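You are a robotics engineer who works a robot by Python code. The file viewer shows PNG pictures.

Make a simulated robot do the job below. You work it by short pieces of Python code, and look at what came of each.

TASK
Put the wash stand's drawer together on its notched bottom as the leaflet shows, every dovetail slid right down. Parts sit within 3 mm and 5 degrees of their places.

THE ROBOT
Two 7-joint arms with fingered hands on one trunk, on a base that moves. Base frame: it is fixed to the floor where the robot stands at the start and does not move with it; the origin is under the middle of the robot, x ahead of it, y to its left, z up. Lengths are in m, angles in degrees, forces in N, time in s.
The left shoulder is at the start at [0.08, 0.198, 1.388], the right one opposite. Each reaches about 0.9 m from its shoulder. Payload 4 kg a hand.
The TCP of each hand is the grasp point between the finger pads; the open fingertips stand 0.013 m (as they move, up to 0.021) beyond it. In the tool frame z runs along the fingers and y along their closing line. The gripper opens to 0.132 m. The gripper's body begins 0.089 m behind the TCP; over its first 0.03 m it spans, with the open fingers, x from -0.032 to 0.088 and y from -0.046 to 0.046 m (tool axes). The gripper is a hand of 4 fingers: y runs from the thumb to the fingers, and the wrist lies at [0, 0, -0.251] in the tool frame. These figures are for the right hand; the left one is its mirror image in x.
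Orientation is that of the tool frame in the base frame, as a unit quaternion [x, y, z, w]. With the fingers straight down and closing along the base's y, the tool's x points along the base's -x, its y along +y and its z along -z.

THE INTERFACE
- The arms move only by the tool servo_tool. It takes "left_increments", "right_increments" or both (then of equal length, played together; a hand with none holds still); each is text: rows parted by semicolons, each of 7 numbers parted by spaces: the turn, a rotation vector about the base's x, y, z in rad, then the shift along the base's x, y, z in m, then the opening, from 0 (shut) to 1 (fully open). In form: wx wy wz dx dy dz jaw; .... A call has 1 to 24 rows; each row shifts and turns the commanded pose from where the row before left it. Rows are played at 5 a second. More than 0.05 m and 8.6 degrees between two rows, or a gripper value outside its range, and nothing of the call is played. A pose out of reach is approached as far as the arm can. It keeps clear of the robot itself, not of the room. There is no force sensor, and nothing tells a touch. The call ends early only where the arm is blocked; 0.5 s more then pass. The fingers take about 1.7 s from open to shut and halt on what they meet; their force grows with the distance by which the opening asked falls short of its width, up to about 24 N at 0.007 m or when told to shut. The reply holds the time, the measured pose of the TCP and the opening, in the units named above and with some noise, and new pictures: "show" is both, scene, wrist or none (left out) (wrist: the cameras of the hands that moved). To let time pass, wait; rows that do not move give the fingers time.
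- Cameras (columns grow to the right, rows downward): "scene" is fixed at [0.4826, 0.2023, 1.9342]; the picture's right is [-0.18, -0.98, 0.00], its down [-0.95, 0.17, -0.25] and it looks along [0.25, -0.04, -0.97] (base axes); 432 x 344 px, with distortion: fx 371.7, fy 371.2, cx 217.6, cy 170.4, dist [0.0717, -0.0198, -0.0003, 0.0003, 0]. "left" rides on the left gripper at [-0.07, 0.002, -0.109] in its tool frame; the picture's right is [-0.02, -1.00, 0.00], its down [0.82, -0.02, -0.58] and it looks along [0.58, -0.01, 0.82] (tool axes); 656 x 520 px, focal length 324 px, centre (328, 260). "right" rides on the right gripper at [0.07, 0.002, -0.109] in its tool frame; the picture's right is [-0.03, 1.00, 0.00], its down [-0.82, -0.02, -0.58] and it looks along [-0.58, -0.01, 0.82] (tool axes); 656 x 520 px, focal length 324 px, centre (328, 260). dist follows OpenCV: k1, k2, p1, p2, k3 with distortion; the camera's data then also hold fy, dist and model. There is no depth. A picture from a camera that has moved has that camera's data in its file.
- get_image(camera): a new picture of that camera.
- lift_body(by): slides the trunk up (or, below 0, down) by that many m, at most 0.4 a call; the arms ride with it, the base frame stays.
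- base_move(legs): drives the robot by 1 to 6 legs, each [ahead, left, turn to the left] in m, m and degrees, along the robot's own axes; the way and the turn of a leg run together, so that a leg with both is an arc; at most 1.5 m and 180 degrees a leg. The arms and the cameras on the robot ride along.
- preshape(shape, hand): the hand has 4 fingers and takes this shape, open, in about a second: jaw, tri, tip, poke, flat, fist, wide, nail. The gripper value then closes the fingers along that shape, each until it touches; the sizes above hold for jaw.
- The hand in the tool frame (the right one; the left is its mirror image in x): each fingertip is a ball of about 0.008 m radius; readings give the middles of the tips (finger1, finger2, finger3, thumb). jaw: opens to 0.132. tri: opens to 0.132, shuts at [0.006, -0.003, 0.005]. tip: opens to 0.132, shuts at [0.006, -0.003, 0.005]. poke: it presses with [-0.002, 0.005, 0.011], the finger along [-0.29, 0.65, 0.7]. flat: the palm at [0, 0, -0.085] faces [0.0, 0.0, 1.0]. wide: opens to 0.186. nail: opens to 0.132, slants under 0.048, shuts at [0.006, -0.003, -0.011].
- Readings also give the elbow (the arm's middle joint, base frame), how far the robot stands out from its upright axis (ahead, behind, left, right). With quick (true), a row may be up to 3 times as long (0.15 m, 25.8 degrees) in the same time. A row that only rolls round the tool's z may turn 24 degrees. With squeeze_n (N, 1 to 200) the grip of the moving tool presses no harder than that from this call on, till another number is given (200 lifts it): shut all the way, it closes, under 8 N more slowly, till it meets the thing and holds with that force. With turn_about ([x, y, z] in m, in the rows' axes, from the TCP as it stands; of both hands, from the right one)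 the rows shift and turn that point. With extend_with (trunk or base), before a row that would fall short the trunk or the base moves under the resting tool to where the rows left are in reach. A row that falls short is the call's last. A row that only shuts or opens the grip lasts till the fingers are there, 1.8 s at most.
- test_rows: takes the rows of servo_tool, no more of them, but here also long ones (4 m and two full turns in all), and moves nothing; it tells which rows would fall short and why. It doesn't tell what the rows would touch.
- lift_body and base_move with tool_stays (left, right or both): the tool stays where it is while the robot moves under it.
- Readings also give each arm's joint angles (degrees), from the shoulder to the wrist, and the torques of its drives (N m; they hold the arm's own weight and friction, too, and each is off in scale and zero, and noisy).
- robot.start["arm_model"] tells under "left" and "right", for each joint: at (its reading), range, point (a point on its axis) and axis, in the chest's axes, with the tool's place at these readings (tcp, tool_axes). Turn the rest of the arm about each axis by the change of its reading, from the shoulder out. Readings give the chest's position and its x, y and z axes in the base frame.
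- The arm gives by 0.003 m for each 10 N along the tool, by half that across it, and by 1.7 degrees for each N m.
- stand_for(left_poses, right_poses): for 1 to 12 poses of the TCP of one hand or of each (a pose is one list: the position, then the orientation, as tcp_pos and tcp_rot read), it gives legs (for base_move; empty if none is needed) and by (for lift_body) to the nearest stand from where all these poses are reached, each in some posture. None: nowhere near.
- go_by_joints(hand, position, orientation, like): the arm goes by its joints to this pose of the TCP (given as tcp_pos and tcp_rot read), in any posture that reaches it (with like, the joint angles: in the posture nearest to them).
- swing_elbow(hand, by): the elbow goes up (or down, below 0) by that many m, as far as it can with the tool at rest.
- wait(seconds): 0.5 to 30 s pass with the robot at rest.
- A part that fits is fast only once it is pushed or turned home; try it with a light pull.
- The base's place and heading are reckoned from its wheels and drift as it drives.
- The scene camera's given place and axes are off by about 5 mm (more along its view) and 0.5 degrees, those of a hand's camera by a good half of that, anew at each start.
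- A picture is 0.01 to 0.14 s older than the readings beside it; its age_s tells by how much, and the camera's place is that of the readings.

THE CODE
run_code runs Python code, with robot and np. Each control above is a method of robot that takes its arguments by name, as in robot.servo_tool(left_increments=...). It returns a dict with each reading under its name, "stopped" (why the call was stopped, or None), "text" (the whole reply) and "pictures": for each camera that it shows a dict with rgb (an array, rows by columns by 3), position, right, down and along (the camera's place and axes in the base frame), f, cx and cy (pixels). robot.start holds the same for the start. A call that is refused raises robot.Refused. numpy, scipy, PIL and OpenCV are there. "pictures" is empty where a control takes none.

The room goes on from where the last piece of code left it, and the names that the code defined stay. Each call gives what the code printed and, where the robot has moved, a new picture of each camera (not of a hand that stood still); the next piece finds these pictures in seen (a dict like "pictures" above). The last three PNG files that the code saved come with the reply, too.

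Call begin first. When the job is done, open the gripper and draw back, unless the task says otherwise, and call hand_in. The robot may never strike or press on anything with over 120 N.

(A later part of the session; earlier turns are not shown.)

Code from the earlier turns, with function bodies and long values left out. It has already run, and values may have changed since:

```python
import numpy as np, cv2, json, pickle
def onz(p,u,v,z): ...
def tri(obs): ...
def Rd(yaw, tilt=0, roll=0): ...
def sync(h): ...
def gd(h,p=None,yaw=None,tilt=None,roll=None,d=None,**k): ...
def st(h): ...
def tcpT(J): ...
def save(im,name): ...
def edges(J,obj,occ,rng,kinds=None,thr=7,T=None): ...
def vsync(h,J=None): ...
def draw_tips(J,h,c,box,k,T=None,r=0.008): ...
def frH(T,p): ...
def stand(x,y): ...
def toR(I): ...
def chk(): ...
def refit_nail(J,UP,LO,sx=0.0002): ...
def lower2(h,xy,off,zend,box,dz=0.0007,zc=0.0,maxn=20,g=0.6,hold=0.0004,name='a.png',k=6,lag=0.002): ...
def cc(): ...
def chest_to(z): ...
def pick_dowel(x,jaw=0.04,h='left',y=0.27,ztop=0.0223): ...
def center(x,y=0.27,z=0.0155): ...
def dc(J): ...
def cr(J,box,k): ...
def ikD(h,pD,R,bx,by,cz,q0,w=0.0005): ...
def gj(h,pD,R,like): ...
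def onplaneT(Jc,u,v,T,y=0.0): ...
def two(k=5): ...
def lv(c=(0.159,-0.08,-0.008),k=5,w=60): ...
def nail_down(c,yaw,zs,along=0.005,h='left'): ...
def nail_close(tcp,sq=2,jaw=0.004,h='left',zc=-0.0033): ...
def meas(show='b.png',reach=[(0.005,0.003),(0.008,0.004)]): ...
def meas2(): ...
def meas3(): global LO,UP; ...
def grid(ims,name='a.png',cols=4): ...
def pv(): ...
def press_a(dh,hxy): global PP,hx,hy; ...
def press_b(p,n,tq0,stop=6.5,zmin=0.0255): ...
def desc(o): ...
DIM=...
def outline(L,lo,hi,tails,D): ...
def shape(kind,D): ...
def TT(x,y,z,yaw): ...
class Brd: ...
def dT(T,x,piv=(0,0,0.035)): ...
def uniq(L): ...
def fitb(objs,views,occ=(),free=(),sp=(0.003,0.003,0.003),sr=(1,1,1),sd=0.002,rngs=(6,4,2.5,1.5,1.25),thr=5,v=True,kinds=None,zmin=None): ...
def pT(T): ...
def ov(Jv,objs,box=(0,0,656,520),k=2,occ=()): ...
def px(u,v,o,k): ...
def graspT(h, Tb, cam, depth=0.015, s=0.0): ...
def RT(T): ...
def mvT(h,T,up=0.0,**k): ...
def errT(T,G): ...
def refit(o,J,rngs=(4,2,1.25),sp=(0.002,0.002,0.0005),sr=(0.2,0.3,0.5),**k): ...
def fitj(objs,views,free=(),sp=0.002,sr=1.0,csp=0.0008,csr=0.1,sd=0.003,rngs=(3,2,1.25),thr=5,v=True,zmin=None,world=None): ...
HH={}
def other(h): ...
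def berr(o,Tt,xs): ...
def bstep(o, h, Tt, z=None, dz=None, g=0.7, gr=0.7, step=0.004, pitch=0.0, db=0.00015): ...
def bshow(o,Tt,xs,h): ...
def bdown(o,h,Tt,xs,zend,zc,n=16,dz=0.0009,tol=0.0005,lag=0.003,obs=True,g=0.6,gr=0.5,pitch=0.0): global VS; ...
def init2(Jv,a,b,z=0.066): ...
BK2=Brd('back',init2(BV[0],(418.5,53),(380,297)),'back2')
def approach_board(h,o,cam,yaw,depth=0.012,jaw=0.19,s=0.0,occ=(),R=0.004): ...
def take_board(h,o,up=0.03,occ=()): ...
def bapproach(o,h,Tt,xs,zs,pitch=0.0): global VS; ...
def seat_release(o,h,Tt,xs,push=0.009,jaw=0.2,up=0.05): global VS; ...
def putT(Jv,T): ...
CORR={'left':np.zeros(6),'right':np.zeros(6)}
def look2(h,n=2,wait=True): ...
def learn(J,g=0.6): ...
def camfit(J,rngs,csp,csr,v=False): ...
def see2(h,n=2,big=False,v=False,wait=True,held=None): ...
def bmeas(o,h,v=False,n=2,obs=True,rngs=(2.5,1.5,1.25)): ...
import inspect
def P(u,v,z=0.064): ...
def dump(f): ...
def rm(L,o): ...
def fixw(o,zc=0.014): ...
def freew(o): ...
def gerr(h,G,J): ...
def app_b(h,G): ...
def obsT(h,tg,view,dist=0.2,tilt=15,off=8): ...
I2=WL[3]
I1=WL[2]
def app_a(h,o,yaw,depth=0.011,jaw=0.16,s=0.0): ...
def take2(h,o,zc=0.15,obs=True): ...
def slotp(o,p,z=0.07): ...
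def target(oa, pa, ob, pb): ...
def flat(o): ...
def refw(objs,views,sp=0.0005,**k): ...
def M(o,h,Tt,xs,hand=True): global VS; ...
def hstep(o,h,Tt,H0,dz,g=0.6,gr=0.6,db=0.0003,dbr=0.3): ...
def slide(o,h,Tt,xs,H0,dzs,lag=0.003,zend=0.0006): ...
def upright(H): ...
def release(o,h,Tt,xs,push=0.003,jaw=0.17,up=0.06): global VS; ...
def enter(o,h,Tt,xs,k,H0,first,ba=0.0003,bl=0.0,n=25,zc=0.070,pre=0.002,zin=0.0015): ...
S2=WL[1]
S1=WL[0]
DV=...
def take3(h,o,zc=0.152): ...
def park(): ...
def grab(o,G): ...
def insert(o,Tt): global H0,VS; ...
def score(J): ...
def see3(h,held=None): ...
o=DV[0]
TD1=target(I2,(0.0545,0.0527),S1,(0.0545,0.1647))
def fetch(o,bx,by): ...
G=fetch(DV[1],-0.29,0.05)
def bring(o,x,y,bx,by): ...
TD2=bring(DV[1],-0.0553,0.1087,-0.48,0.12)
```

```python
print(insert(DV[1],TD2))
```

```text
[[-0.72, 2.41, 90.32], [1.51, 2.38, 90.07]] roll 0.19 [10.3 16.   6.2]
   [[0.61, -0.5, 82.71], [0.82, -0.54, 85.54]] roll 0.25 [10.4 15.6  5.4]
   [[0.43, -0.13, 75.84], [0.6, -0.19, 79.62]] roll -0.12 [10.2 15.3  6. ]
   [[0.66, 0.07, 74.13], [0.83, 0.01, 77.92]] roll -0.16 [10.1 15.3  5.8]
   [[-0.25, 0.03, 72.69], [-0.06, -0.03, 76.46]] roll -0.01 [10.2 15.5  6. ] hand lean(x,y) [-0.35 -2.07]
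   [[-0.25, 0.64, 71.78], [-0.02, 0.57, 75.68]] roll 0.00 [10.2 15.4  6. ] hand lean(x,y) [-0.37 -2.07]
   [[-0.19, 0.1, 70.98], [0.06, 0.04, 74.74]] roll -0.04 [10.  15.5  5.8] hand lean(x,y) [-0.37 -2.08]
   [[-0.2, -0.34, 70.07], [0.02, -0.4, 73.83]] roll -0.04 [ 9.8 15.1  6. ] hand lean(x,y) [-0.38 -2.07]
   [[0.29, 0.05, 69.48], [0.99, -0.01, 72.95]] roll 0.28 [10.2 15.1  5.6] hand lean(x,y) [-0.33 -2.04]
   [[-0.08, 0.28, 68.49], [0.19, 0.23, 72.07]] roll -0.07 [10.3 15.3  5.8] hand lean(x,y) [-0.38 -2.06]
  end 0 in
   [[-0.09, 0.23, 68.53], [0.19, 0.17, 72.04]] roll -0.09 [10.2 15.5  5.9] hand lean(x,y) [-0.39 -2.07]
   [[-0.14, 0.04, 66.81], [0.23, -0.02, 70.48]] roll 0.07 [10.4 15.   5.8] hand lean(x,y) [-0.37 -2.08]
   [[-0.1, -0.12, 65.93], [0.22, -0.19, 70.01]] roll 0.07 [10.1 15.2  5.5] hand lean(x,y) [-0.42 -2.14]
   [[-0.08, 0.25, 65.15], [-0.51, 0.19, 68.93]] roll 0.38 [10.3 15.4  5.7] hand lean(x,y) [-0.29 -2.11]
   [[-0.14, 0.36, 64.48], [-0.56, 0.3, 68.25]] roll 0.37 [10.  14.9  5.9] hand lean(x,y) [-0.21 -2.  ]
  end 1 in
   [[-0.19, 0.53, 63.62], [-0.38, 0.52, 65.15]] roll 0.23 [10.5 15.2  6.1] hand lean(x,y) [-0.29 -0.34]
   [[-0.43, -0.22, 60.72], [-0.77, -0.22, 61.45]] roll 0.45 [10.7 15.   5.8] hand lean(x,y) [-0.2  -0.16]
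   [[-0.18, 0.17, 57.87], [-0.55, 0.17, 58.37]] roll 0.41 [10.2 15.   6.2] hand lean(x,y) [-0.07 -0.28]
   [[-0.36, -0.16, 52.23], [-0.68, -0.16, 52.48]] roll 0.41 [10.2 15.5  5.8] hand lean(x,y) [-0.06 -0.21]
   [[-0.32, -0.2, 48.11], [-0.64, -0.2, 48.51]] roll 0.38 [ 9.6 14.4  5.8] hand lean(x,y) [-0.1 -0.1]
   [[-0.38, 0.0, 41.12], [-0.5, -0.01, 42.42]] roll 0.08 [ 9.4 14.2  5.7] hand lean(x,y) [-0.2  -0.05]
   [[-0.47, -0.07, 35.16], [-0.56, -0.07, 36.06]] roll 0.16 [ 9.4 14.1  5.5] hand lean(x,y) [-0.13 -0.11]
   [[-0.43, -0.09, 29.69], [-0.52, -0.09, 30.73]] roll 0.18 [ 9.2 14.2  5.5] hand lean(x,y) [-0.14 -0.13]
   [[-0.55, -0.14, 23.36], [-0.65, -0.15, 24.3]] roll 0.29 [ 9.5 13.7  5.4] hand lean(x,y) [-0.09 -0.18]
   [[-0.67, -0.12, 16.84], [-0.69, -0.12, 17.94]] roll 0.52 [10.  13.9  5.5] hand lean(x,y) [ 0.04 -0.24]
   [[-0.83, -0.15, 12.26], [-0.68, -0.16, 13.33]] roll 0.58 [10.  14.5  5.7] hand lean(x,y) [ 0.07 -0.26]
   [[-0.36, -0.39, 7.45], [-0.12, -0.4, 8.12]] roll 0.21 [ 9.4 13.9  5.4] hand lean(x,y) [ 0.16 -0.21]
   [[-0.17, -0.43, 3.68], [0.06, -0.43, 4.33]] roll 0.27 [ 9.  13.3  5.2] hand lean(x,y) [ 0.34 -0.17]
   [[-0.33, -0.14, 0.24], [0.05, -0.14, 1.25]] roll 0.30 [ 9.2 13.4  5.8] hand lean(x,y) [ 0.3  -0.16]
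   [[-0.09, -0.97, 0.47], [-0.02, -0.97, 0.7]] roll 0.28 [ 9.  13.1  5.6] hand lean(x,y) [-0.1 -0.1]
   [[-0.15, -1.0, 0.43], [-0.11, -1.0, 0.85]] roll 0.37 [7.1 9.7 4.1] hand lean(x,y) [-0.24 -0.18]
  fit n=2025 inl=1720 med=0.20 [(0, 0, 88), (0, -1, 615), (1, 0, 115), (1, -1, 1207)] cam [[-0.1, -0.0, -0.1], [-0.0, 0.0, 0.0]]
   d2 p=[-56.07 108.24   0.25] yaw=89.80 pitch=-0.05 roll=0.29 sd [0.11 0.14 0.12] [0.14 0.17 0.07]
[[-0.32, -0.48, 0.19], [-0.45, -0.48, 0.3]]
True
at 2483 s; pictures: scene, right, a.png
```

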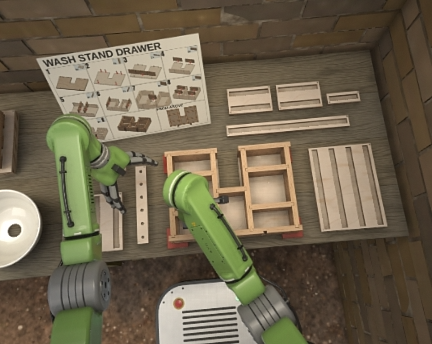

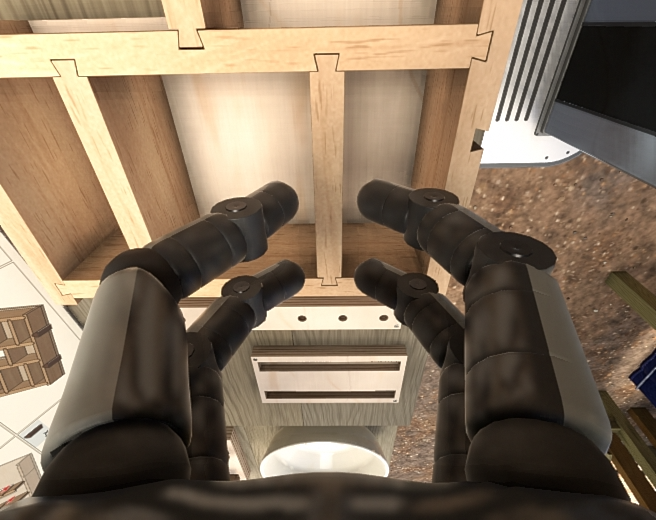

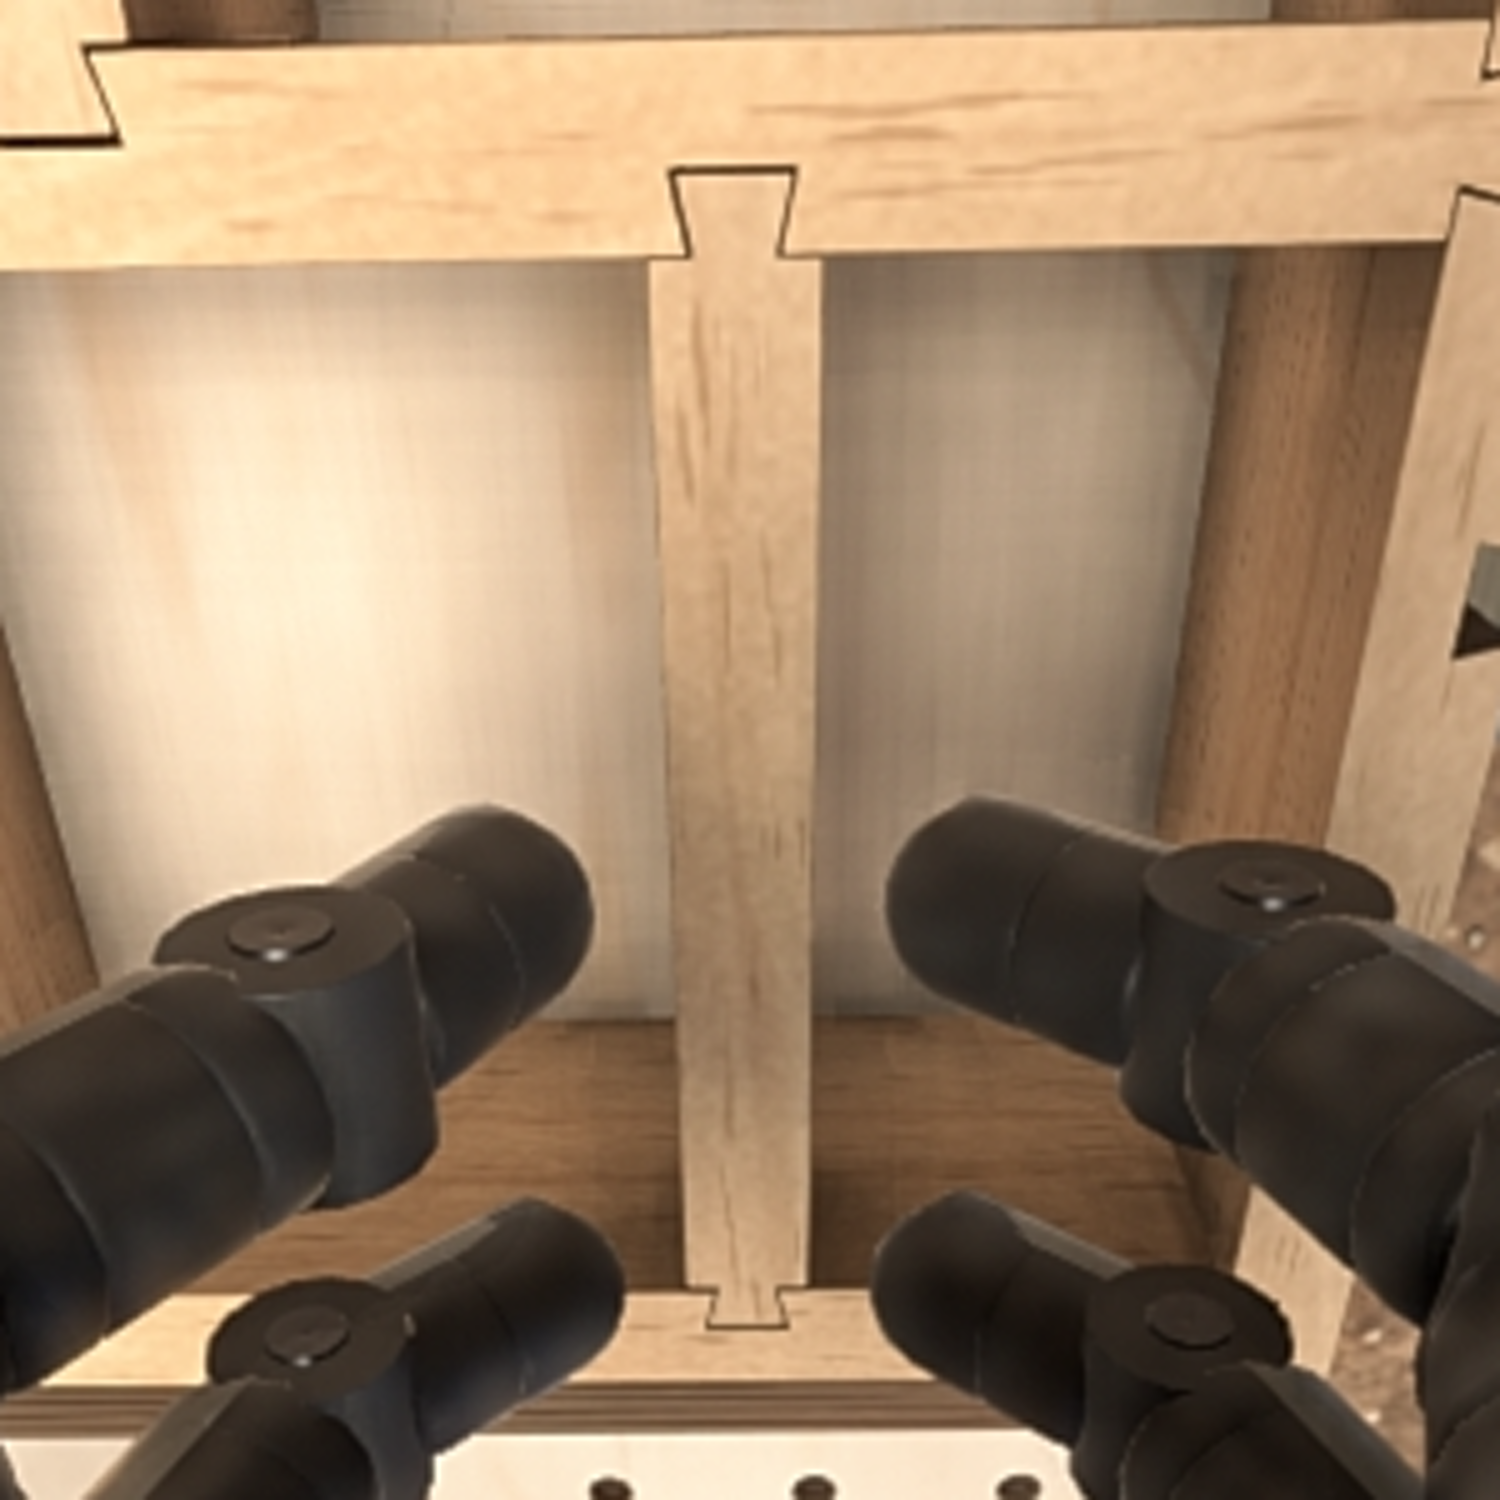

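```python
sync('left'); sync('right')
gd('right',d=(0,0,0.025)); gd('right',(-0.05,0.02,0.15),step=0.025)
gd('left',(0.05,0.33,0.15),yaw=-240,tilt=5,step=0.025,astep=7)
gd('left',(0.09,0.375,0.13),yaw=-180,tilt=0,step=0.025,astep=7); st('left')
P1=see2('left',3,v=True)
gd('left',(0.09,0.36,0.13),yaw=-90,tilt=0,step=0.025,astep=7); st('left')
P2=see2('left',3,v=True)
save(cr(P1,(0,0,656,520),2),'a.png'); save(cr(P2,(0,0,656,520),2),'b.png')
```

```text
left t=2490.8 D=[ 88.2 374.5 131.1] ang=[-179.8   -0.2   -0.2] err=[-1.8 -0.5  1.1] w=132.0 q=[6.5, 9.7, 51.2, 39.9, 44.6, -125.8, -52.8] el=[-0.22  0.34  0.36]
  cam left 116 99 0.09 [ 1.54 -2.14  0.03] [-0.01 -0.03  0.01]
left t=2494.3 D=[ 87.9 360.  130.2] ang=[-89.6   0.1   0.1] err=[-2.1  0.   0.2] w=132.0 q=[4.7, 6.7, 63.8, 25.2, 39.5, -117.7, 34.4] el=[-0.22  0.33  0.39]
  cam left 52 52 0.11 [ 0.   -0.81 -0.  ] [-0.01  0.   -0.19]
at 2495 s; pictures: scene, right, left, a.png, b.png
```

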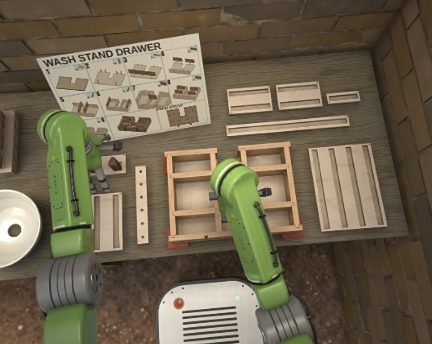

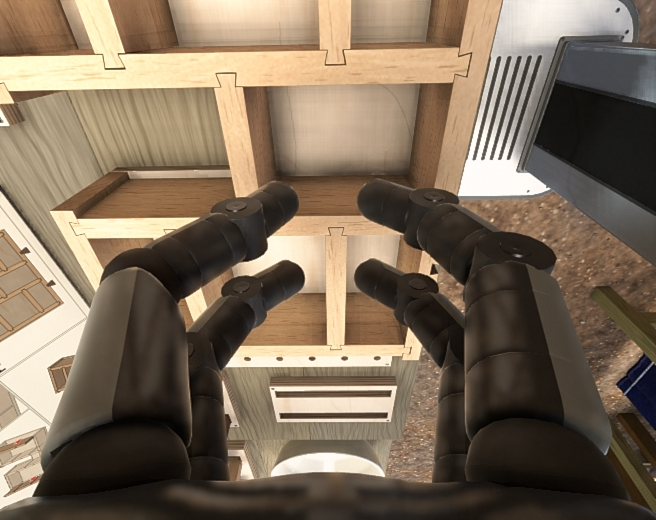

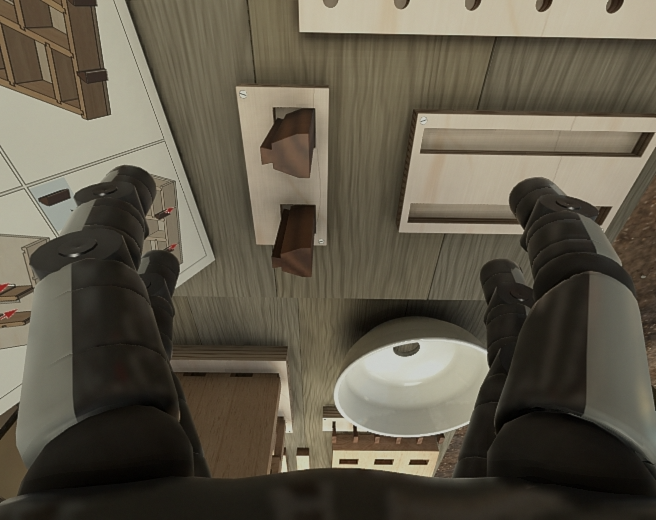

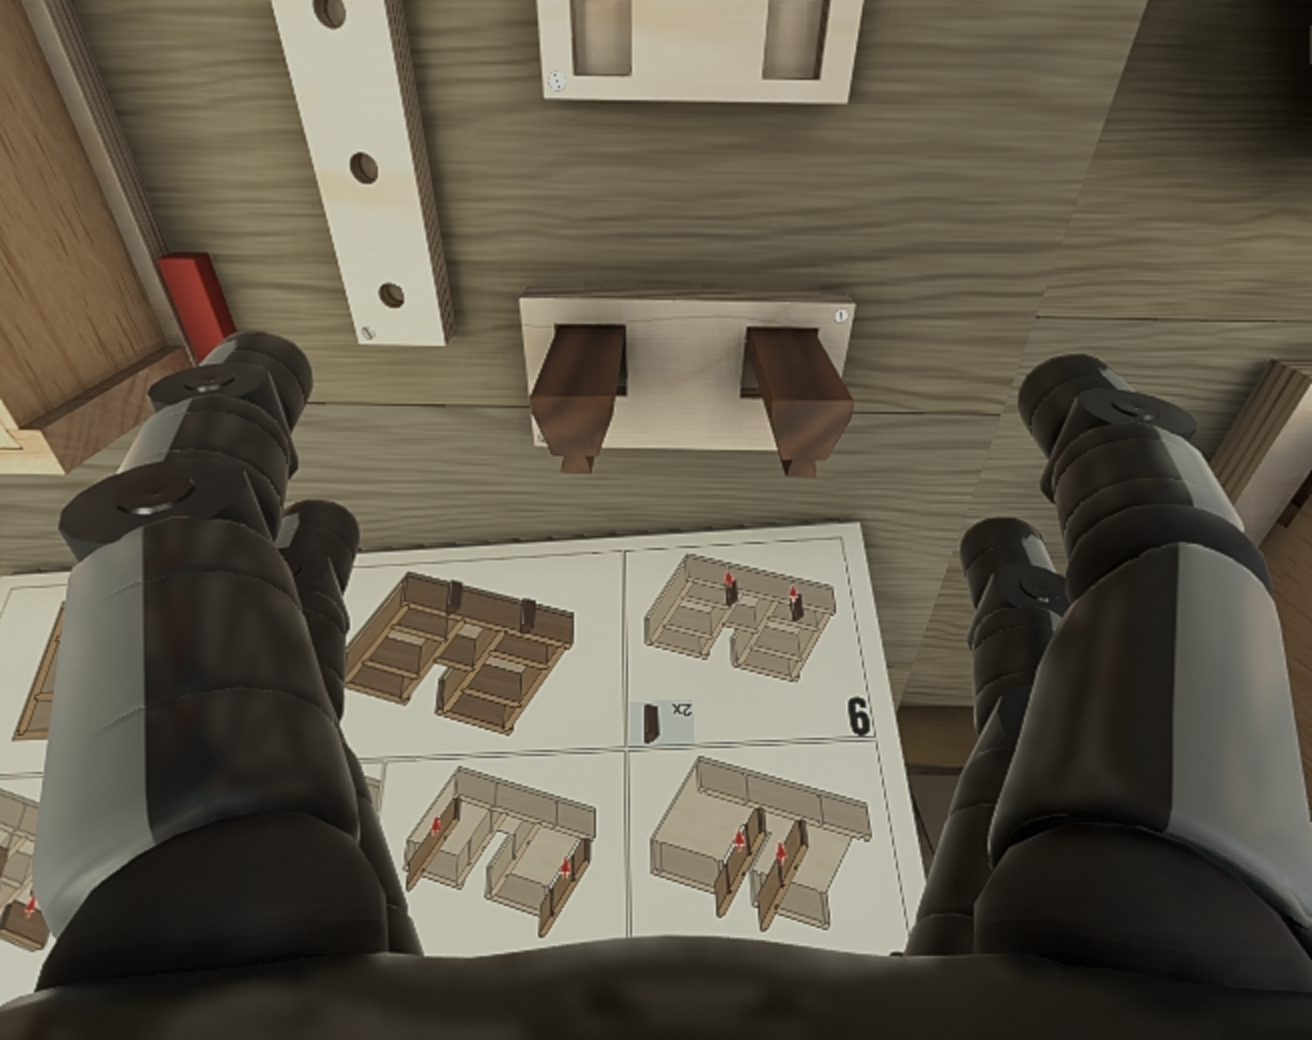

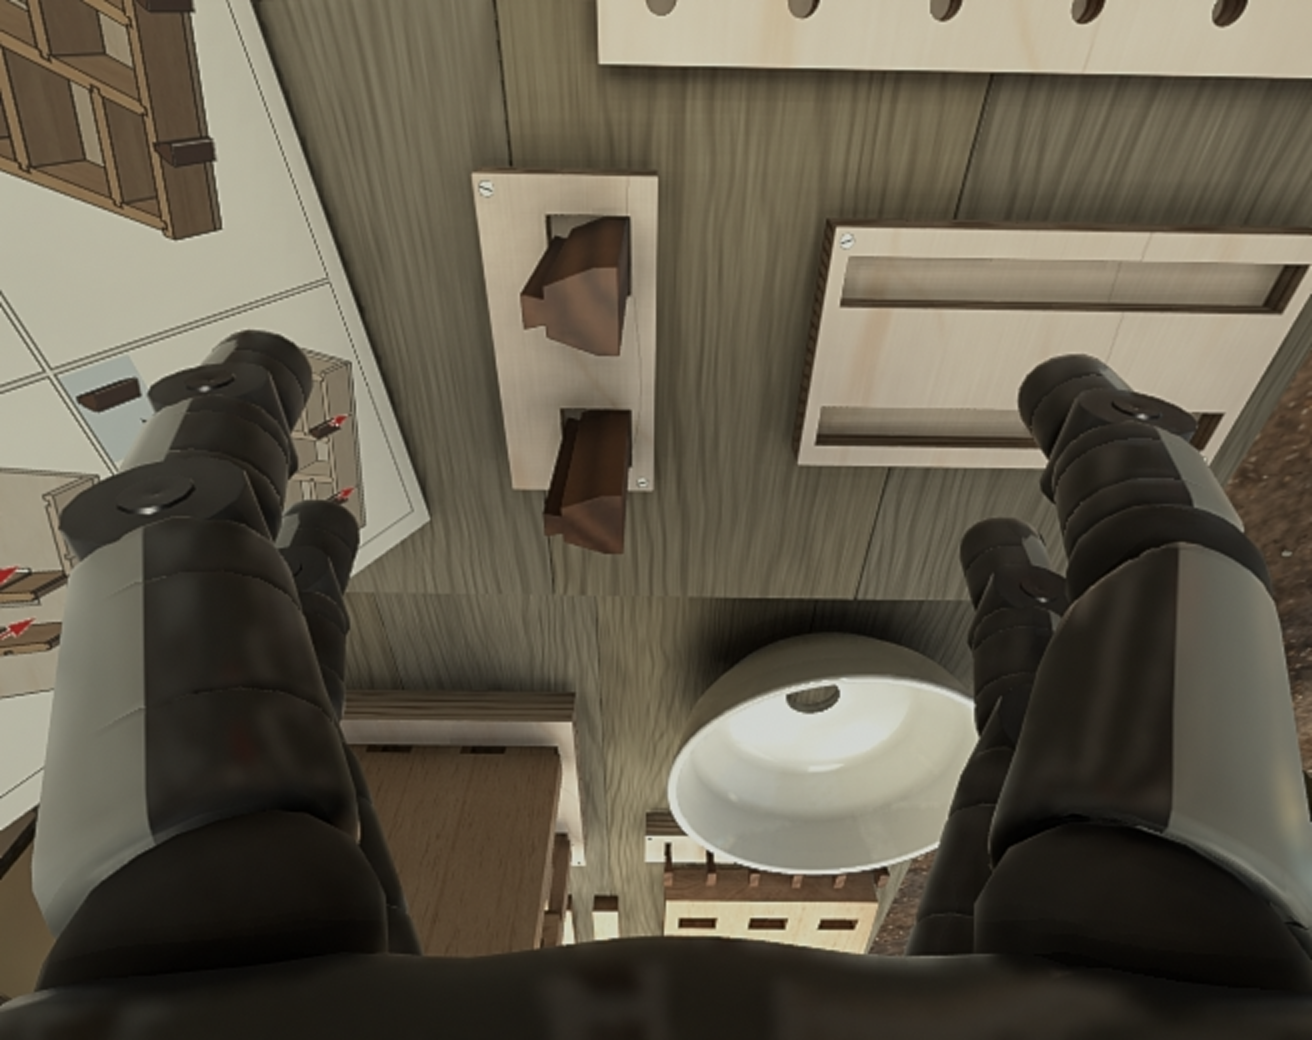

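```python
def br(im,g=0.6): return (255*(np.clip(im,0,255)/255.)**g).astype(np.uint8)
save(br(cr(P1,(255,150,435,250),10)),'a.png'); save(br(cr(P2,(245,95,335,285),8)),'b.png')
dump(cr); dump(shape); dump(tri); dump(edges)
```

```text
cr: J 'rgb' [] box 1 [] box 3 [] box 0 [] box 2 [] [] ->a cv2 .resize a None k, k cv2 .INTER_CUBIC ('fx', 'fy', 'interpolation') () return_value
shape: kind 'front' bool(==) if_false outline D 'Lf' [] D 'se' [] D 'si' [] D 'si' [] D 'se' [] D 'sp' [] D 'sp' [] False D () return_value kind 'back' bool(==) if_false D 'se' [] D 'si' [] - 2 / ->s outline D 'Lb' [] s s False D () return_value kind 'side' bool(==) if_false outline D 'Lw' [] D 'sw1' [] D 'sw2' [] True D () return_value kind 'inner' bool(==) if_false outline D 'Lw' [] D 'sw1' [] D 'sw2' [] D 'sm' [] True D () return_value kind 'div' bool(==) if_false outline D 'Ld' [] True D () return_value kind 'short' bool(==) if_false outline D 'Ls' [] True D () return_value
tri: np .zeros (3, 3) () ->A np .zeros 3 () ->b ->rs obs for_iter ->v ray p, u v () np .eye 3 () np .outer d, d () - M += M, o @ += .append o, M () jump_backward np .linalg .solve A, b () ->X X, rs for_iter round float np .linalg .norm M, X o - @ () () 4 () jump_backward ->M ->o return_value ->M ->o
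edges: obj .pts T () np .array J 'position' [] () C - J 'along' [] @ ->dep np .where dep 0.03 > dep 0.6 < & kinds if_none np .isin obj .K kinds () jump_forward True & () 0 [] ->idx len idx () 0 bool(==) if_false idx np .zeros (0, 2) () np .zeros (0, 2) () return_value proj J, X idx [] () None None 0 [] 6 > uv None None 0 [] 649 < & uv None None 1 [] 6 > & uv None None 1 [] 513 < & ok [] ok [] ->uv handmask J () uv None None 1 [] .astype int () uv None None 0 [] .astype int () [] ok [] ok [] ->uv occ for_iter ->o len idx () 0 bool(==) if_false jump_forward o .hits X, idx [] C () ok [] ok [] ->uv jump_backward len idx () 0 bool(==) if_false idx np .zeros (0, 2) () np .zeros (0, 2) () return_value proj J, X idx [] Tg, idx [] 0.001 * + () uv - ->t np .linalg .norm t 1 ('axis',) () ->ln t ln None None None [] 1e-12 + /= ->t np .stack t None None 1 [] t None None 0 [] 1 () ->n 'rgbf' J if_false J 'rgb' [] .astype np .float32 () J 'rgbf' ->[] cedge J 'rgbf' [] uv n rng () ->off ->stg stg thr > ln 0.25 > & ->ok idx, ok [] uv off None None None [] n * + ok [] n ok [] return_value
at 2495 s; pictures: a.png, b.png
```

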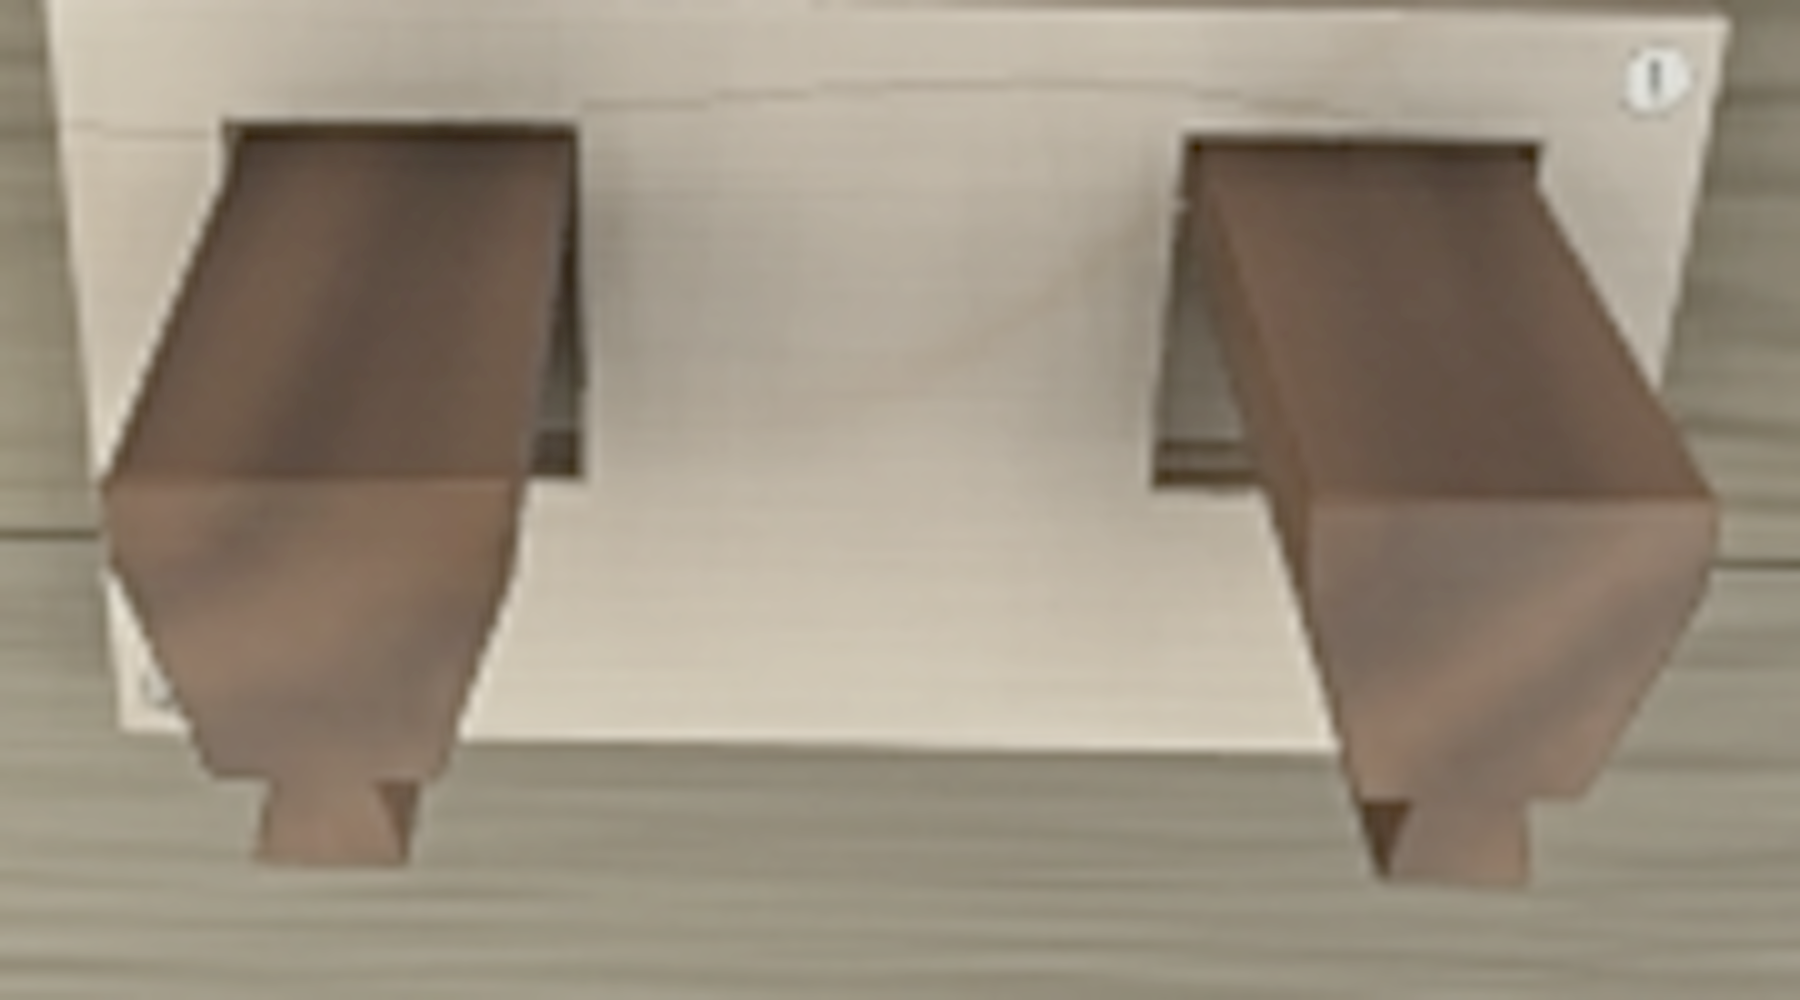

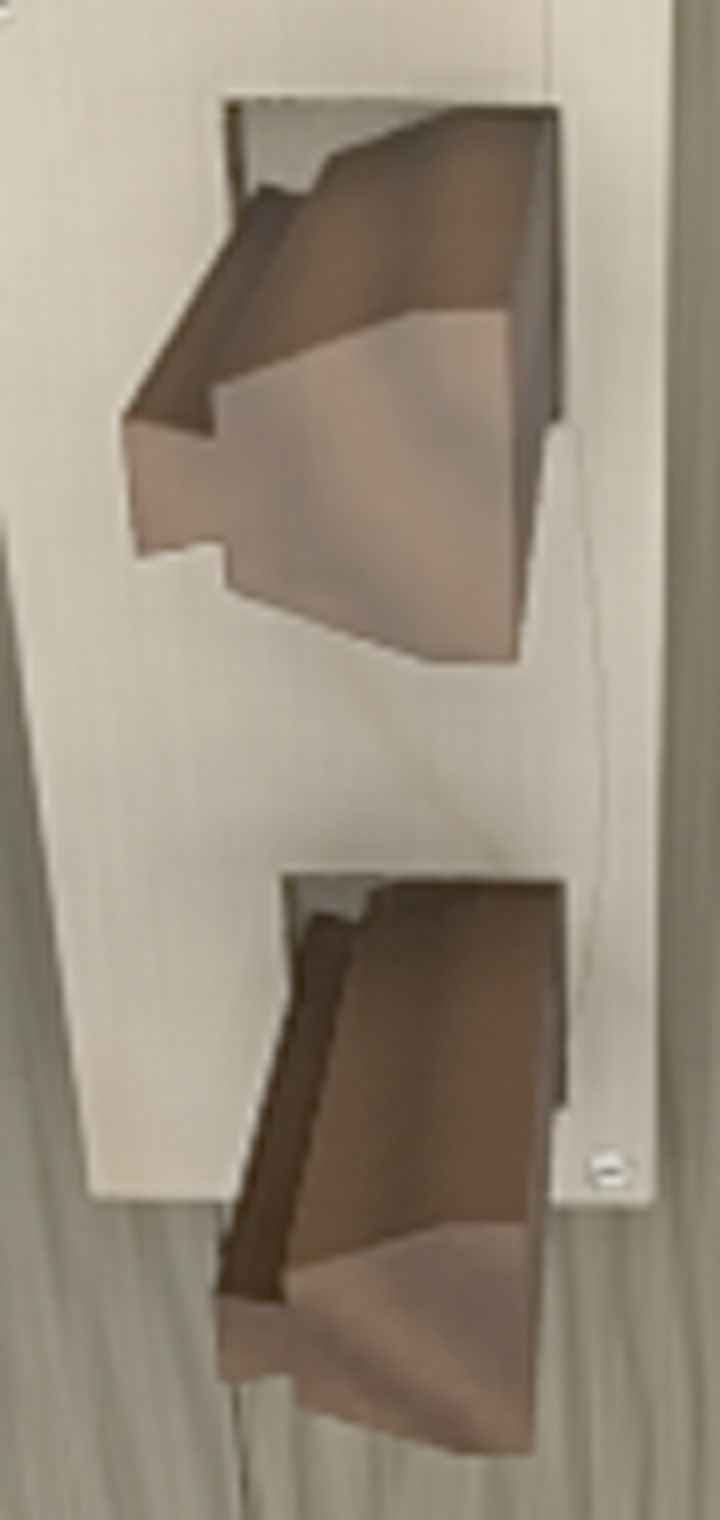

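```python
def a1(u,v): return (P1,255+u/10-0.5,150+v/10-0.5)
def a2(u,v): return (P2,245+u/8-0.5,95+v/8-0.5)
prs={'A out-':((102,484),(510,310)),'A out+':((527,480),(518,662)),'A sh-':((212,776),(214,385)),'A sh+':((440,779),(228,588)),'A tip-':((252,862),(122,414)),'A tip+':((410,864),(138,558)),
     'B out-':((1310,500),(528,1222)),'B out+':((1718,497),(534,1454)),'B sh-':((1360,799),(286,1272)),'B sh+':((1586,801),(296,1408)),'B tip-':((1380,882),(214,1292)),'B tip+':((1532,886),(222,1382))}
for k,(p,q) in prs.items():
    X,r=tri([a1(*p),a2(*q)]); print(k,np.round(X*1000,1),r)
for n,(u,v) in dict(k1=(418,310),k2=(428,660),n1=(214,437),n2=(224,543)).items():
    print(n,np.round(onz(*a2(u,v),0.064)*1000,1))
for n,(u,v) in dict(o1=(510,310),o2=(518,662),s1=(214,385),s2=(228,588),t1=(122,414),t2=(138,558)).items():
    print(n,np.round(onz(*a2(u,v),0.064)*1000,1))
```

```text
A out- [102.9 328.6  64.9] [0.0003, 0.0003]
A out+ [103.  352.8  62.9] [0.0004, 0.0004]
A sh- [122.1 333.5  64.9] [0.0002, 0.0002]
A sh+ [122.5 347.3  64.1] [0.0002, 0.0002]
A tip- [128.3 335.5  64.8] [0.0002, 0.0002]
A tip+ [128.3 345.3  64.5] [0.0003, 0.0003]
B out- [102.6 398.2  64.8] [0.0002, 0.0002]
B out+ [102.3 421.8  64.4] [0.0001, 0.0001]
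B sh- [122.3 403.5  64.7] [0.0003, 0.0003]
B sh+ [122.4 417.5  64.4] [0.0003, 0.0003]
B tip- [128.2 405.6  64.7] [0.0003, 0.0003]
B tip+ [128.5 415.1  64.3] [0.0004, 0.0004]
k1 [108.6 328.7  64. ]
k2 [108.8 352.1  64. ]
n1 [122.4 337.   64. ]
n2 [122.3 344.1  64. ]
o1 [102.7 328.6  64. ]
o2 [102.6 352.1  64. ]
s1 [122.1 333.7  64. ]
s2 [122.3 347.2  64. ]
t1 [128.3 335.6  64. ]
t2 [128.2 345.2  64. ]
at 2495 s; pictures: none, as the robot has not moved
```

```python
DIM.update(pw=0.0236,pd=0.0196,pp=0.006,ps=0.0138)
if '_shape0' not in globals(): _shape0=shape
def shape(kind,D):
    if kind!='pull': return _shape0(kind,D)
    w,d,p,s=D['pw']/2,D['pd'],D['pp'],D['ps']/2
    return np.array([(-d,-w),(-d+p,-w),(0,-s),(0,-D['wn']/2),(D['dt'],-D['wt']/2),(D['dt'],D['wt']/2),(0,D['wn']/2),(0,s),(-d+p,w),(-d,w)])
PA=Brd('pull',TT(0.1223,0.3404,-0.006,0),'pullA'); PB=Brd('pull',TT(0.1223,0.4103,-0.006,0),'pullB')
fitj([PA,PB],[P1,P2],zmin=0.008,sp=(0.001,0.001,0.0005),sr=(0.3,0.3,0.5),rngs=(2.5,1.5,1.25),free=('pw','pd','ps'),csp=0.001,csr=0.15)
save(ov(P1,[PA,PB],box=(255,150,435,250),k=10),'a.png'); save(ov(P2,[PA,PB],box=(245,95,335,285),k=8),'b.png')
```

```text
fit n=425 inl=386 med=0.12 [(0, 0, 54), (0, 1, 73), (0, -1, 116), (1, 0, 66), (1, 1, 64), (1, -1, 52)] cam [[-0.0, 0.1, -0.4], [0.5, -0.1, -0.1]]
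   pullA p=[122.94 340.57  -5.92] yaw=0.06 pitch=-0.14 roll=0.07 sd [0.33 0.16 0.34] [0.18 0.18 0.26]
   pullB p=[122.88 410.49  -5.82] yaw=0.41 pitch=-0.14 roll=0.07 sd [0.35 0.28 0.39] [0.2  0.2  0.27]
   {'pw': (23.65, 0.13), 'pd': (19.7, 0.11), 'ps': (14.02, 0.22)}
at 2495 s; pictures: a.png, b.png
```

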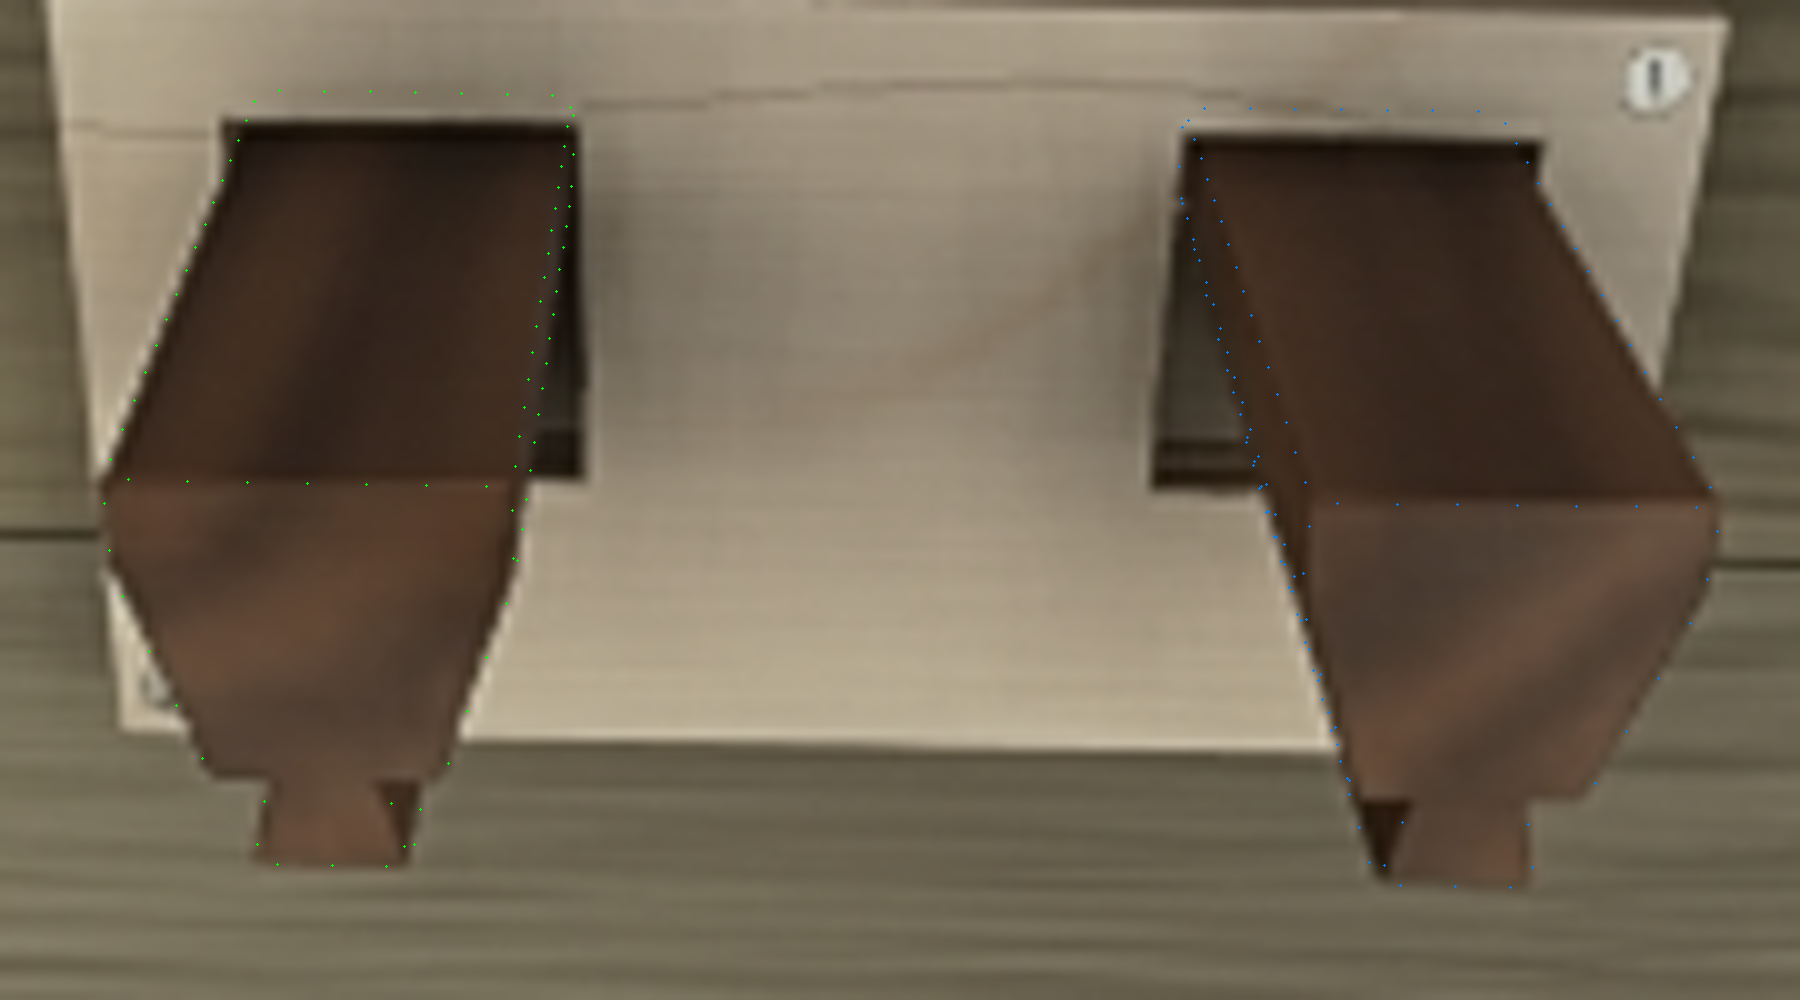

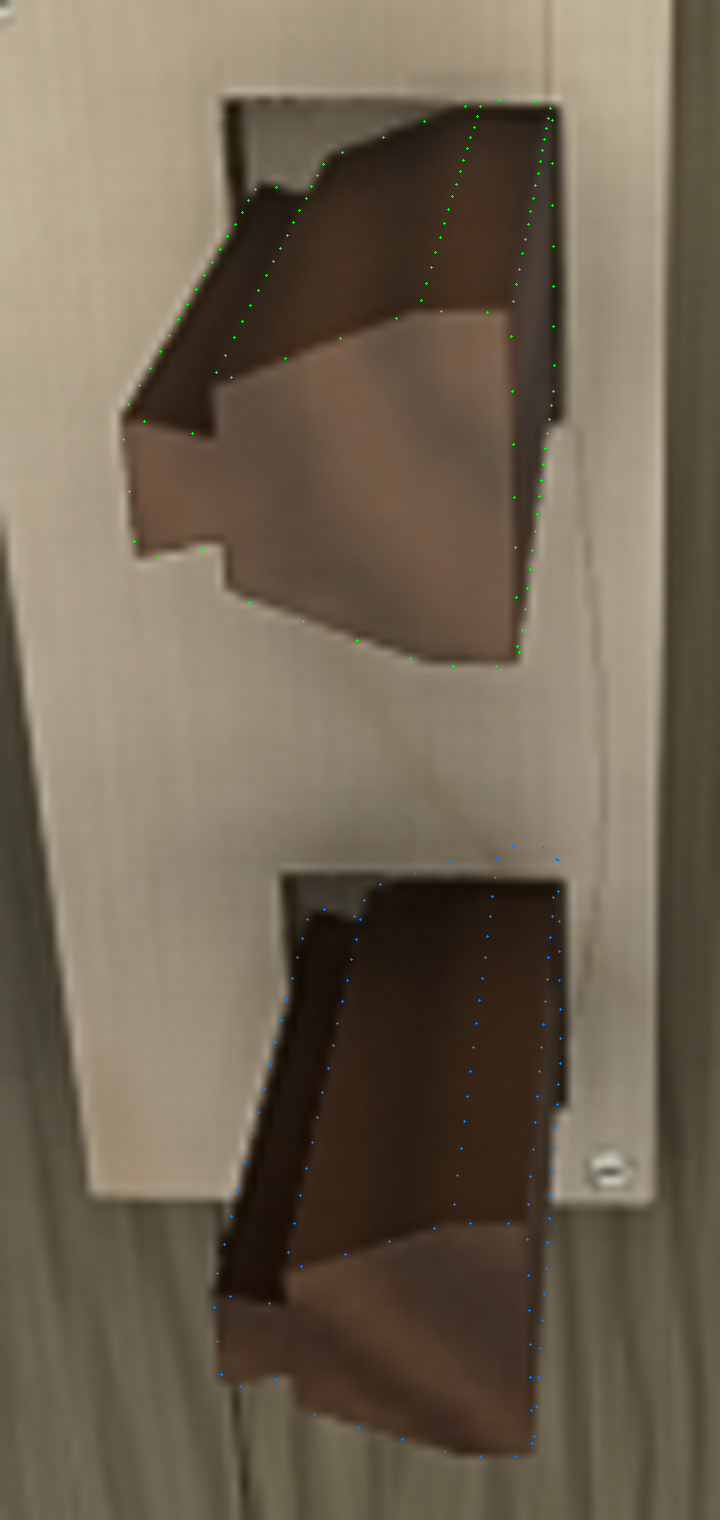

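```python
if '_build0' not in globals(): _build0=Brd.build
def _build(s):
    _build0(s)
    if s.kind!='pull': return
    P=shape('pull',DIM); n=len(P); I=[];F=[];Z=[];K=[]
    for i in range(n):
        L=np.linalg.norm(P[(i+1)%n]-P[i]); m=max(1,int(L/0.0013)); mg=min(0.001/L,0.5)
        for f in (np.linspace(mg,1-mg,m) if m>1 else [0.5]):
            for z,k in ((1,0),(0,2)): I.append(i);F.append(f);Z.append(z);K.append(k)
        for z in np.linspace(0.03,0.97,24): I.append(i);F.append(0);Z.append(z);K.append(1)
    s.I=np.array(I); s.F=np.array(F,float); s.Z=np.array(Z,float); s.K=np.array(K); s.P,s.Tg=s.local(DIM)
Brd.build=_build
for o in (PA,PB):
    o.T=TT(o.T[0,3],o.T[1,3],-0.006,0); fixw(o)
def pullG(o,depth=0.012):
    G=np.eye(4); G[:3,:3]=o.T[:3,:3]@Rd(0,0,0).as_matrix()
    G[:3,3]=frH(o.T,np.array([-DIM['pd']+0.0031-0.018,0,0.070-depth+0.005])); return G
GA=pullG(PA); print(pT(GA))
sync('left')
gd('left',(GA[0,3]+0.003,GA[1,3]+0.008,0.125),yaw=0,tilt=0,roll=0,astep=7,jaw=0.26); st('left')
J=see3('left'); vsync('left',J); mvT('left',GA,0.04,step=0.008,test=False)
J=see2('left',2,v=True); gerr('left',GA,J); st('left')
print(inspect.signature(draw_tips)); dump(draw_tips)
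save(ov(J,[PA,PB],k=2),'a.png')
```

```text
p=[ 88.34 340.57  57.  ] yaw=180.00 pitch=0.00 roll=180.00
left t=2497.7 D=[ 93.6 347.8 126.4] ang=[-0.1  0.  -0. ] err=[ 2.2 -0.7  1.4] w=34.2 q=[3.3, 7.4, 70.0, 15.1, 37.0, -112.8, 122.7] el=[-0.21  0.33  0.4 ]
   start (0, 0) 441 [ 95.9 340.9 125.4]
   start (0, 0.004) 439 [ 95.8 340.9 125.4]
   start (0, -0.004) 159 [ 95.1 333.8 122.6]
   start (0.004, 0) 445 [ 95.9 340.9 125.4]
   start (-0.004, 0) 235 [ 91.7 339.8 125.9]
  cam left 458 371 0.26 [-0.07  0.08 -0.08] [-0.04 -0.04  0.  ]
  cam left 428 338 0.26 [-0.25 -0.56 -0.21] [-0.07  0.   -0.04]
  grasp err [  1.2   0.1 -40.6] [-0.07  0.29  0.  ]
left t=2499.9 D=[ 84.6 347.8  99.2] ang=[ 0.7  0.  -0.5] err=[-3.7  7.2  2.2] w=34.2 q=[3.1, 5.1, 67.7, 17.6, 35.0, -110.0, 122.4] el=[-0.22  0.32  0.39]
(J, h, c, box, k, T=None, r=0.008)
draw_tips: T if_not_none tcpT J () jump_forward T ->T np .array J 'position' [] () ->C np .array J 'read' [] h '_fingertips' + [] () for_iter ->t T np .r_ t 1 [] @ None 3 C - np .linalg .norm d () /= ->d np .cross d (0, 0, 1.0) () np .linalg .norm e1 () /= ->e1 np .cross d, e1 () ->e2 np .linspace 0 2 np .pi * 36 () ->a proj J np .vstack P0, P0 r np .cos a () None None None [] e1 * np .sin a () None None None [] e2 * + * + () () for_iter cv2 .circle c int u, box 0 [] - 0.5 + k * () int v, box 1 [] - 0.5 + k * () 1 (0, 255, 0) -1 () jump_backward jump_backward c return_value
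at 2500 s; pictures: scene, left, a.png
```

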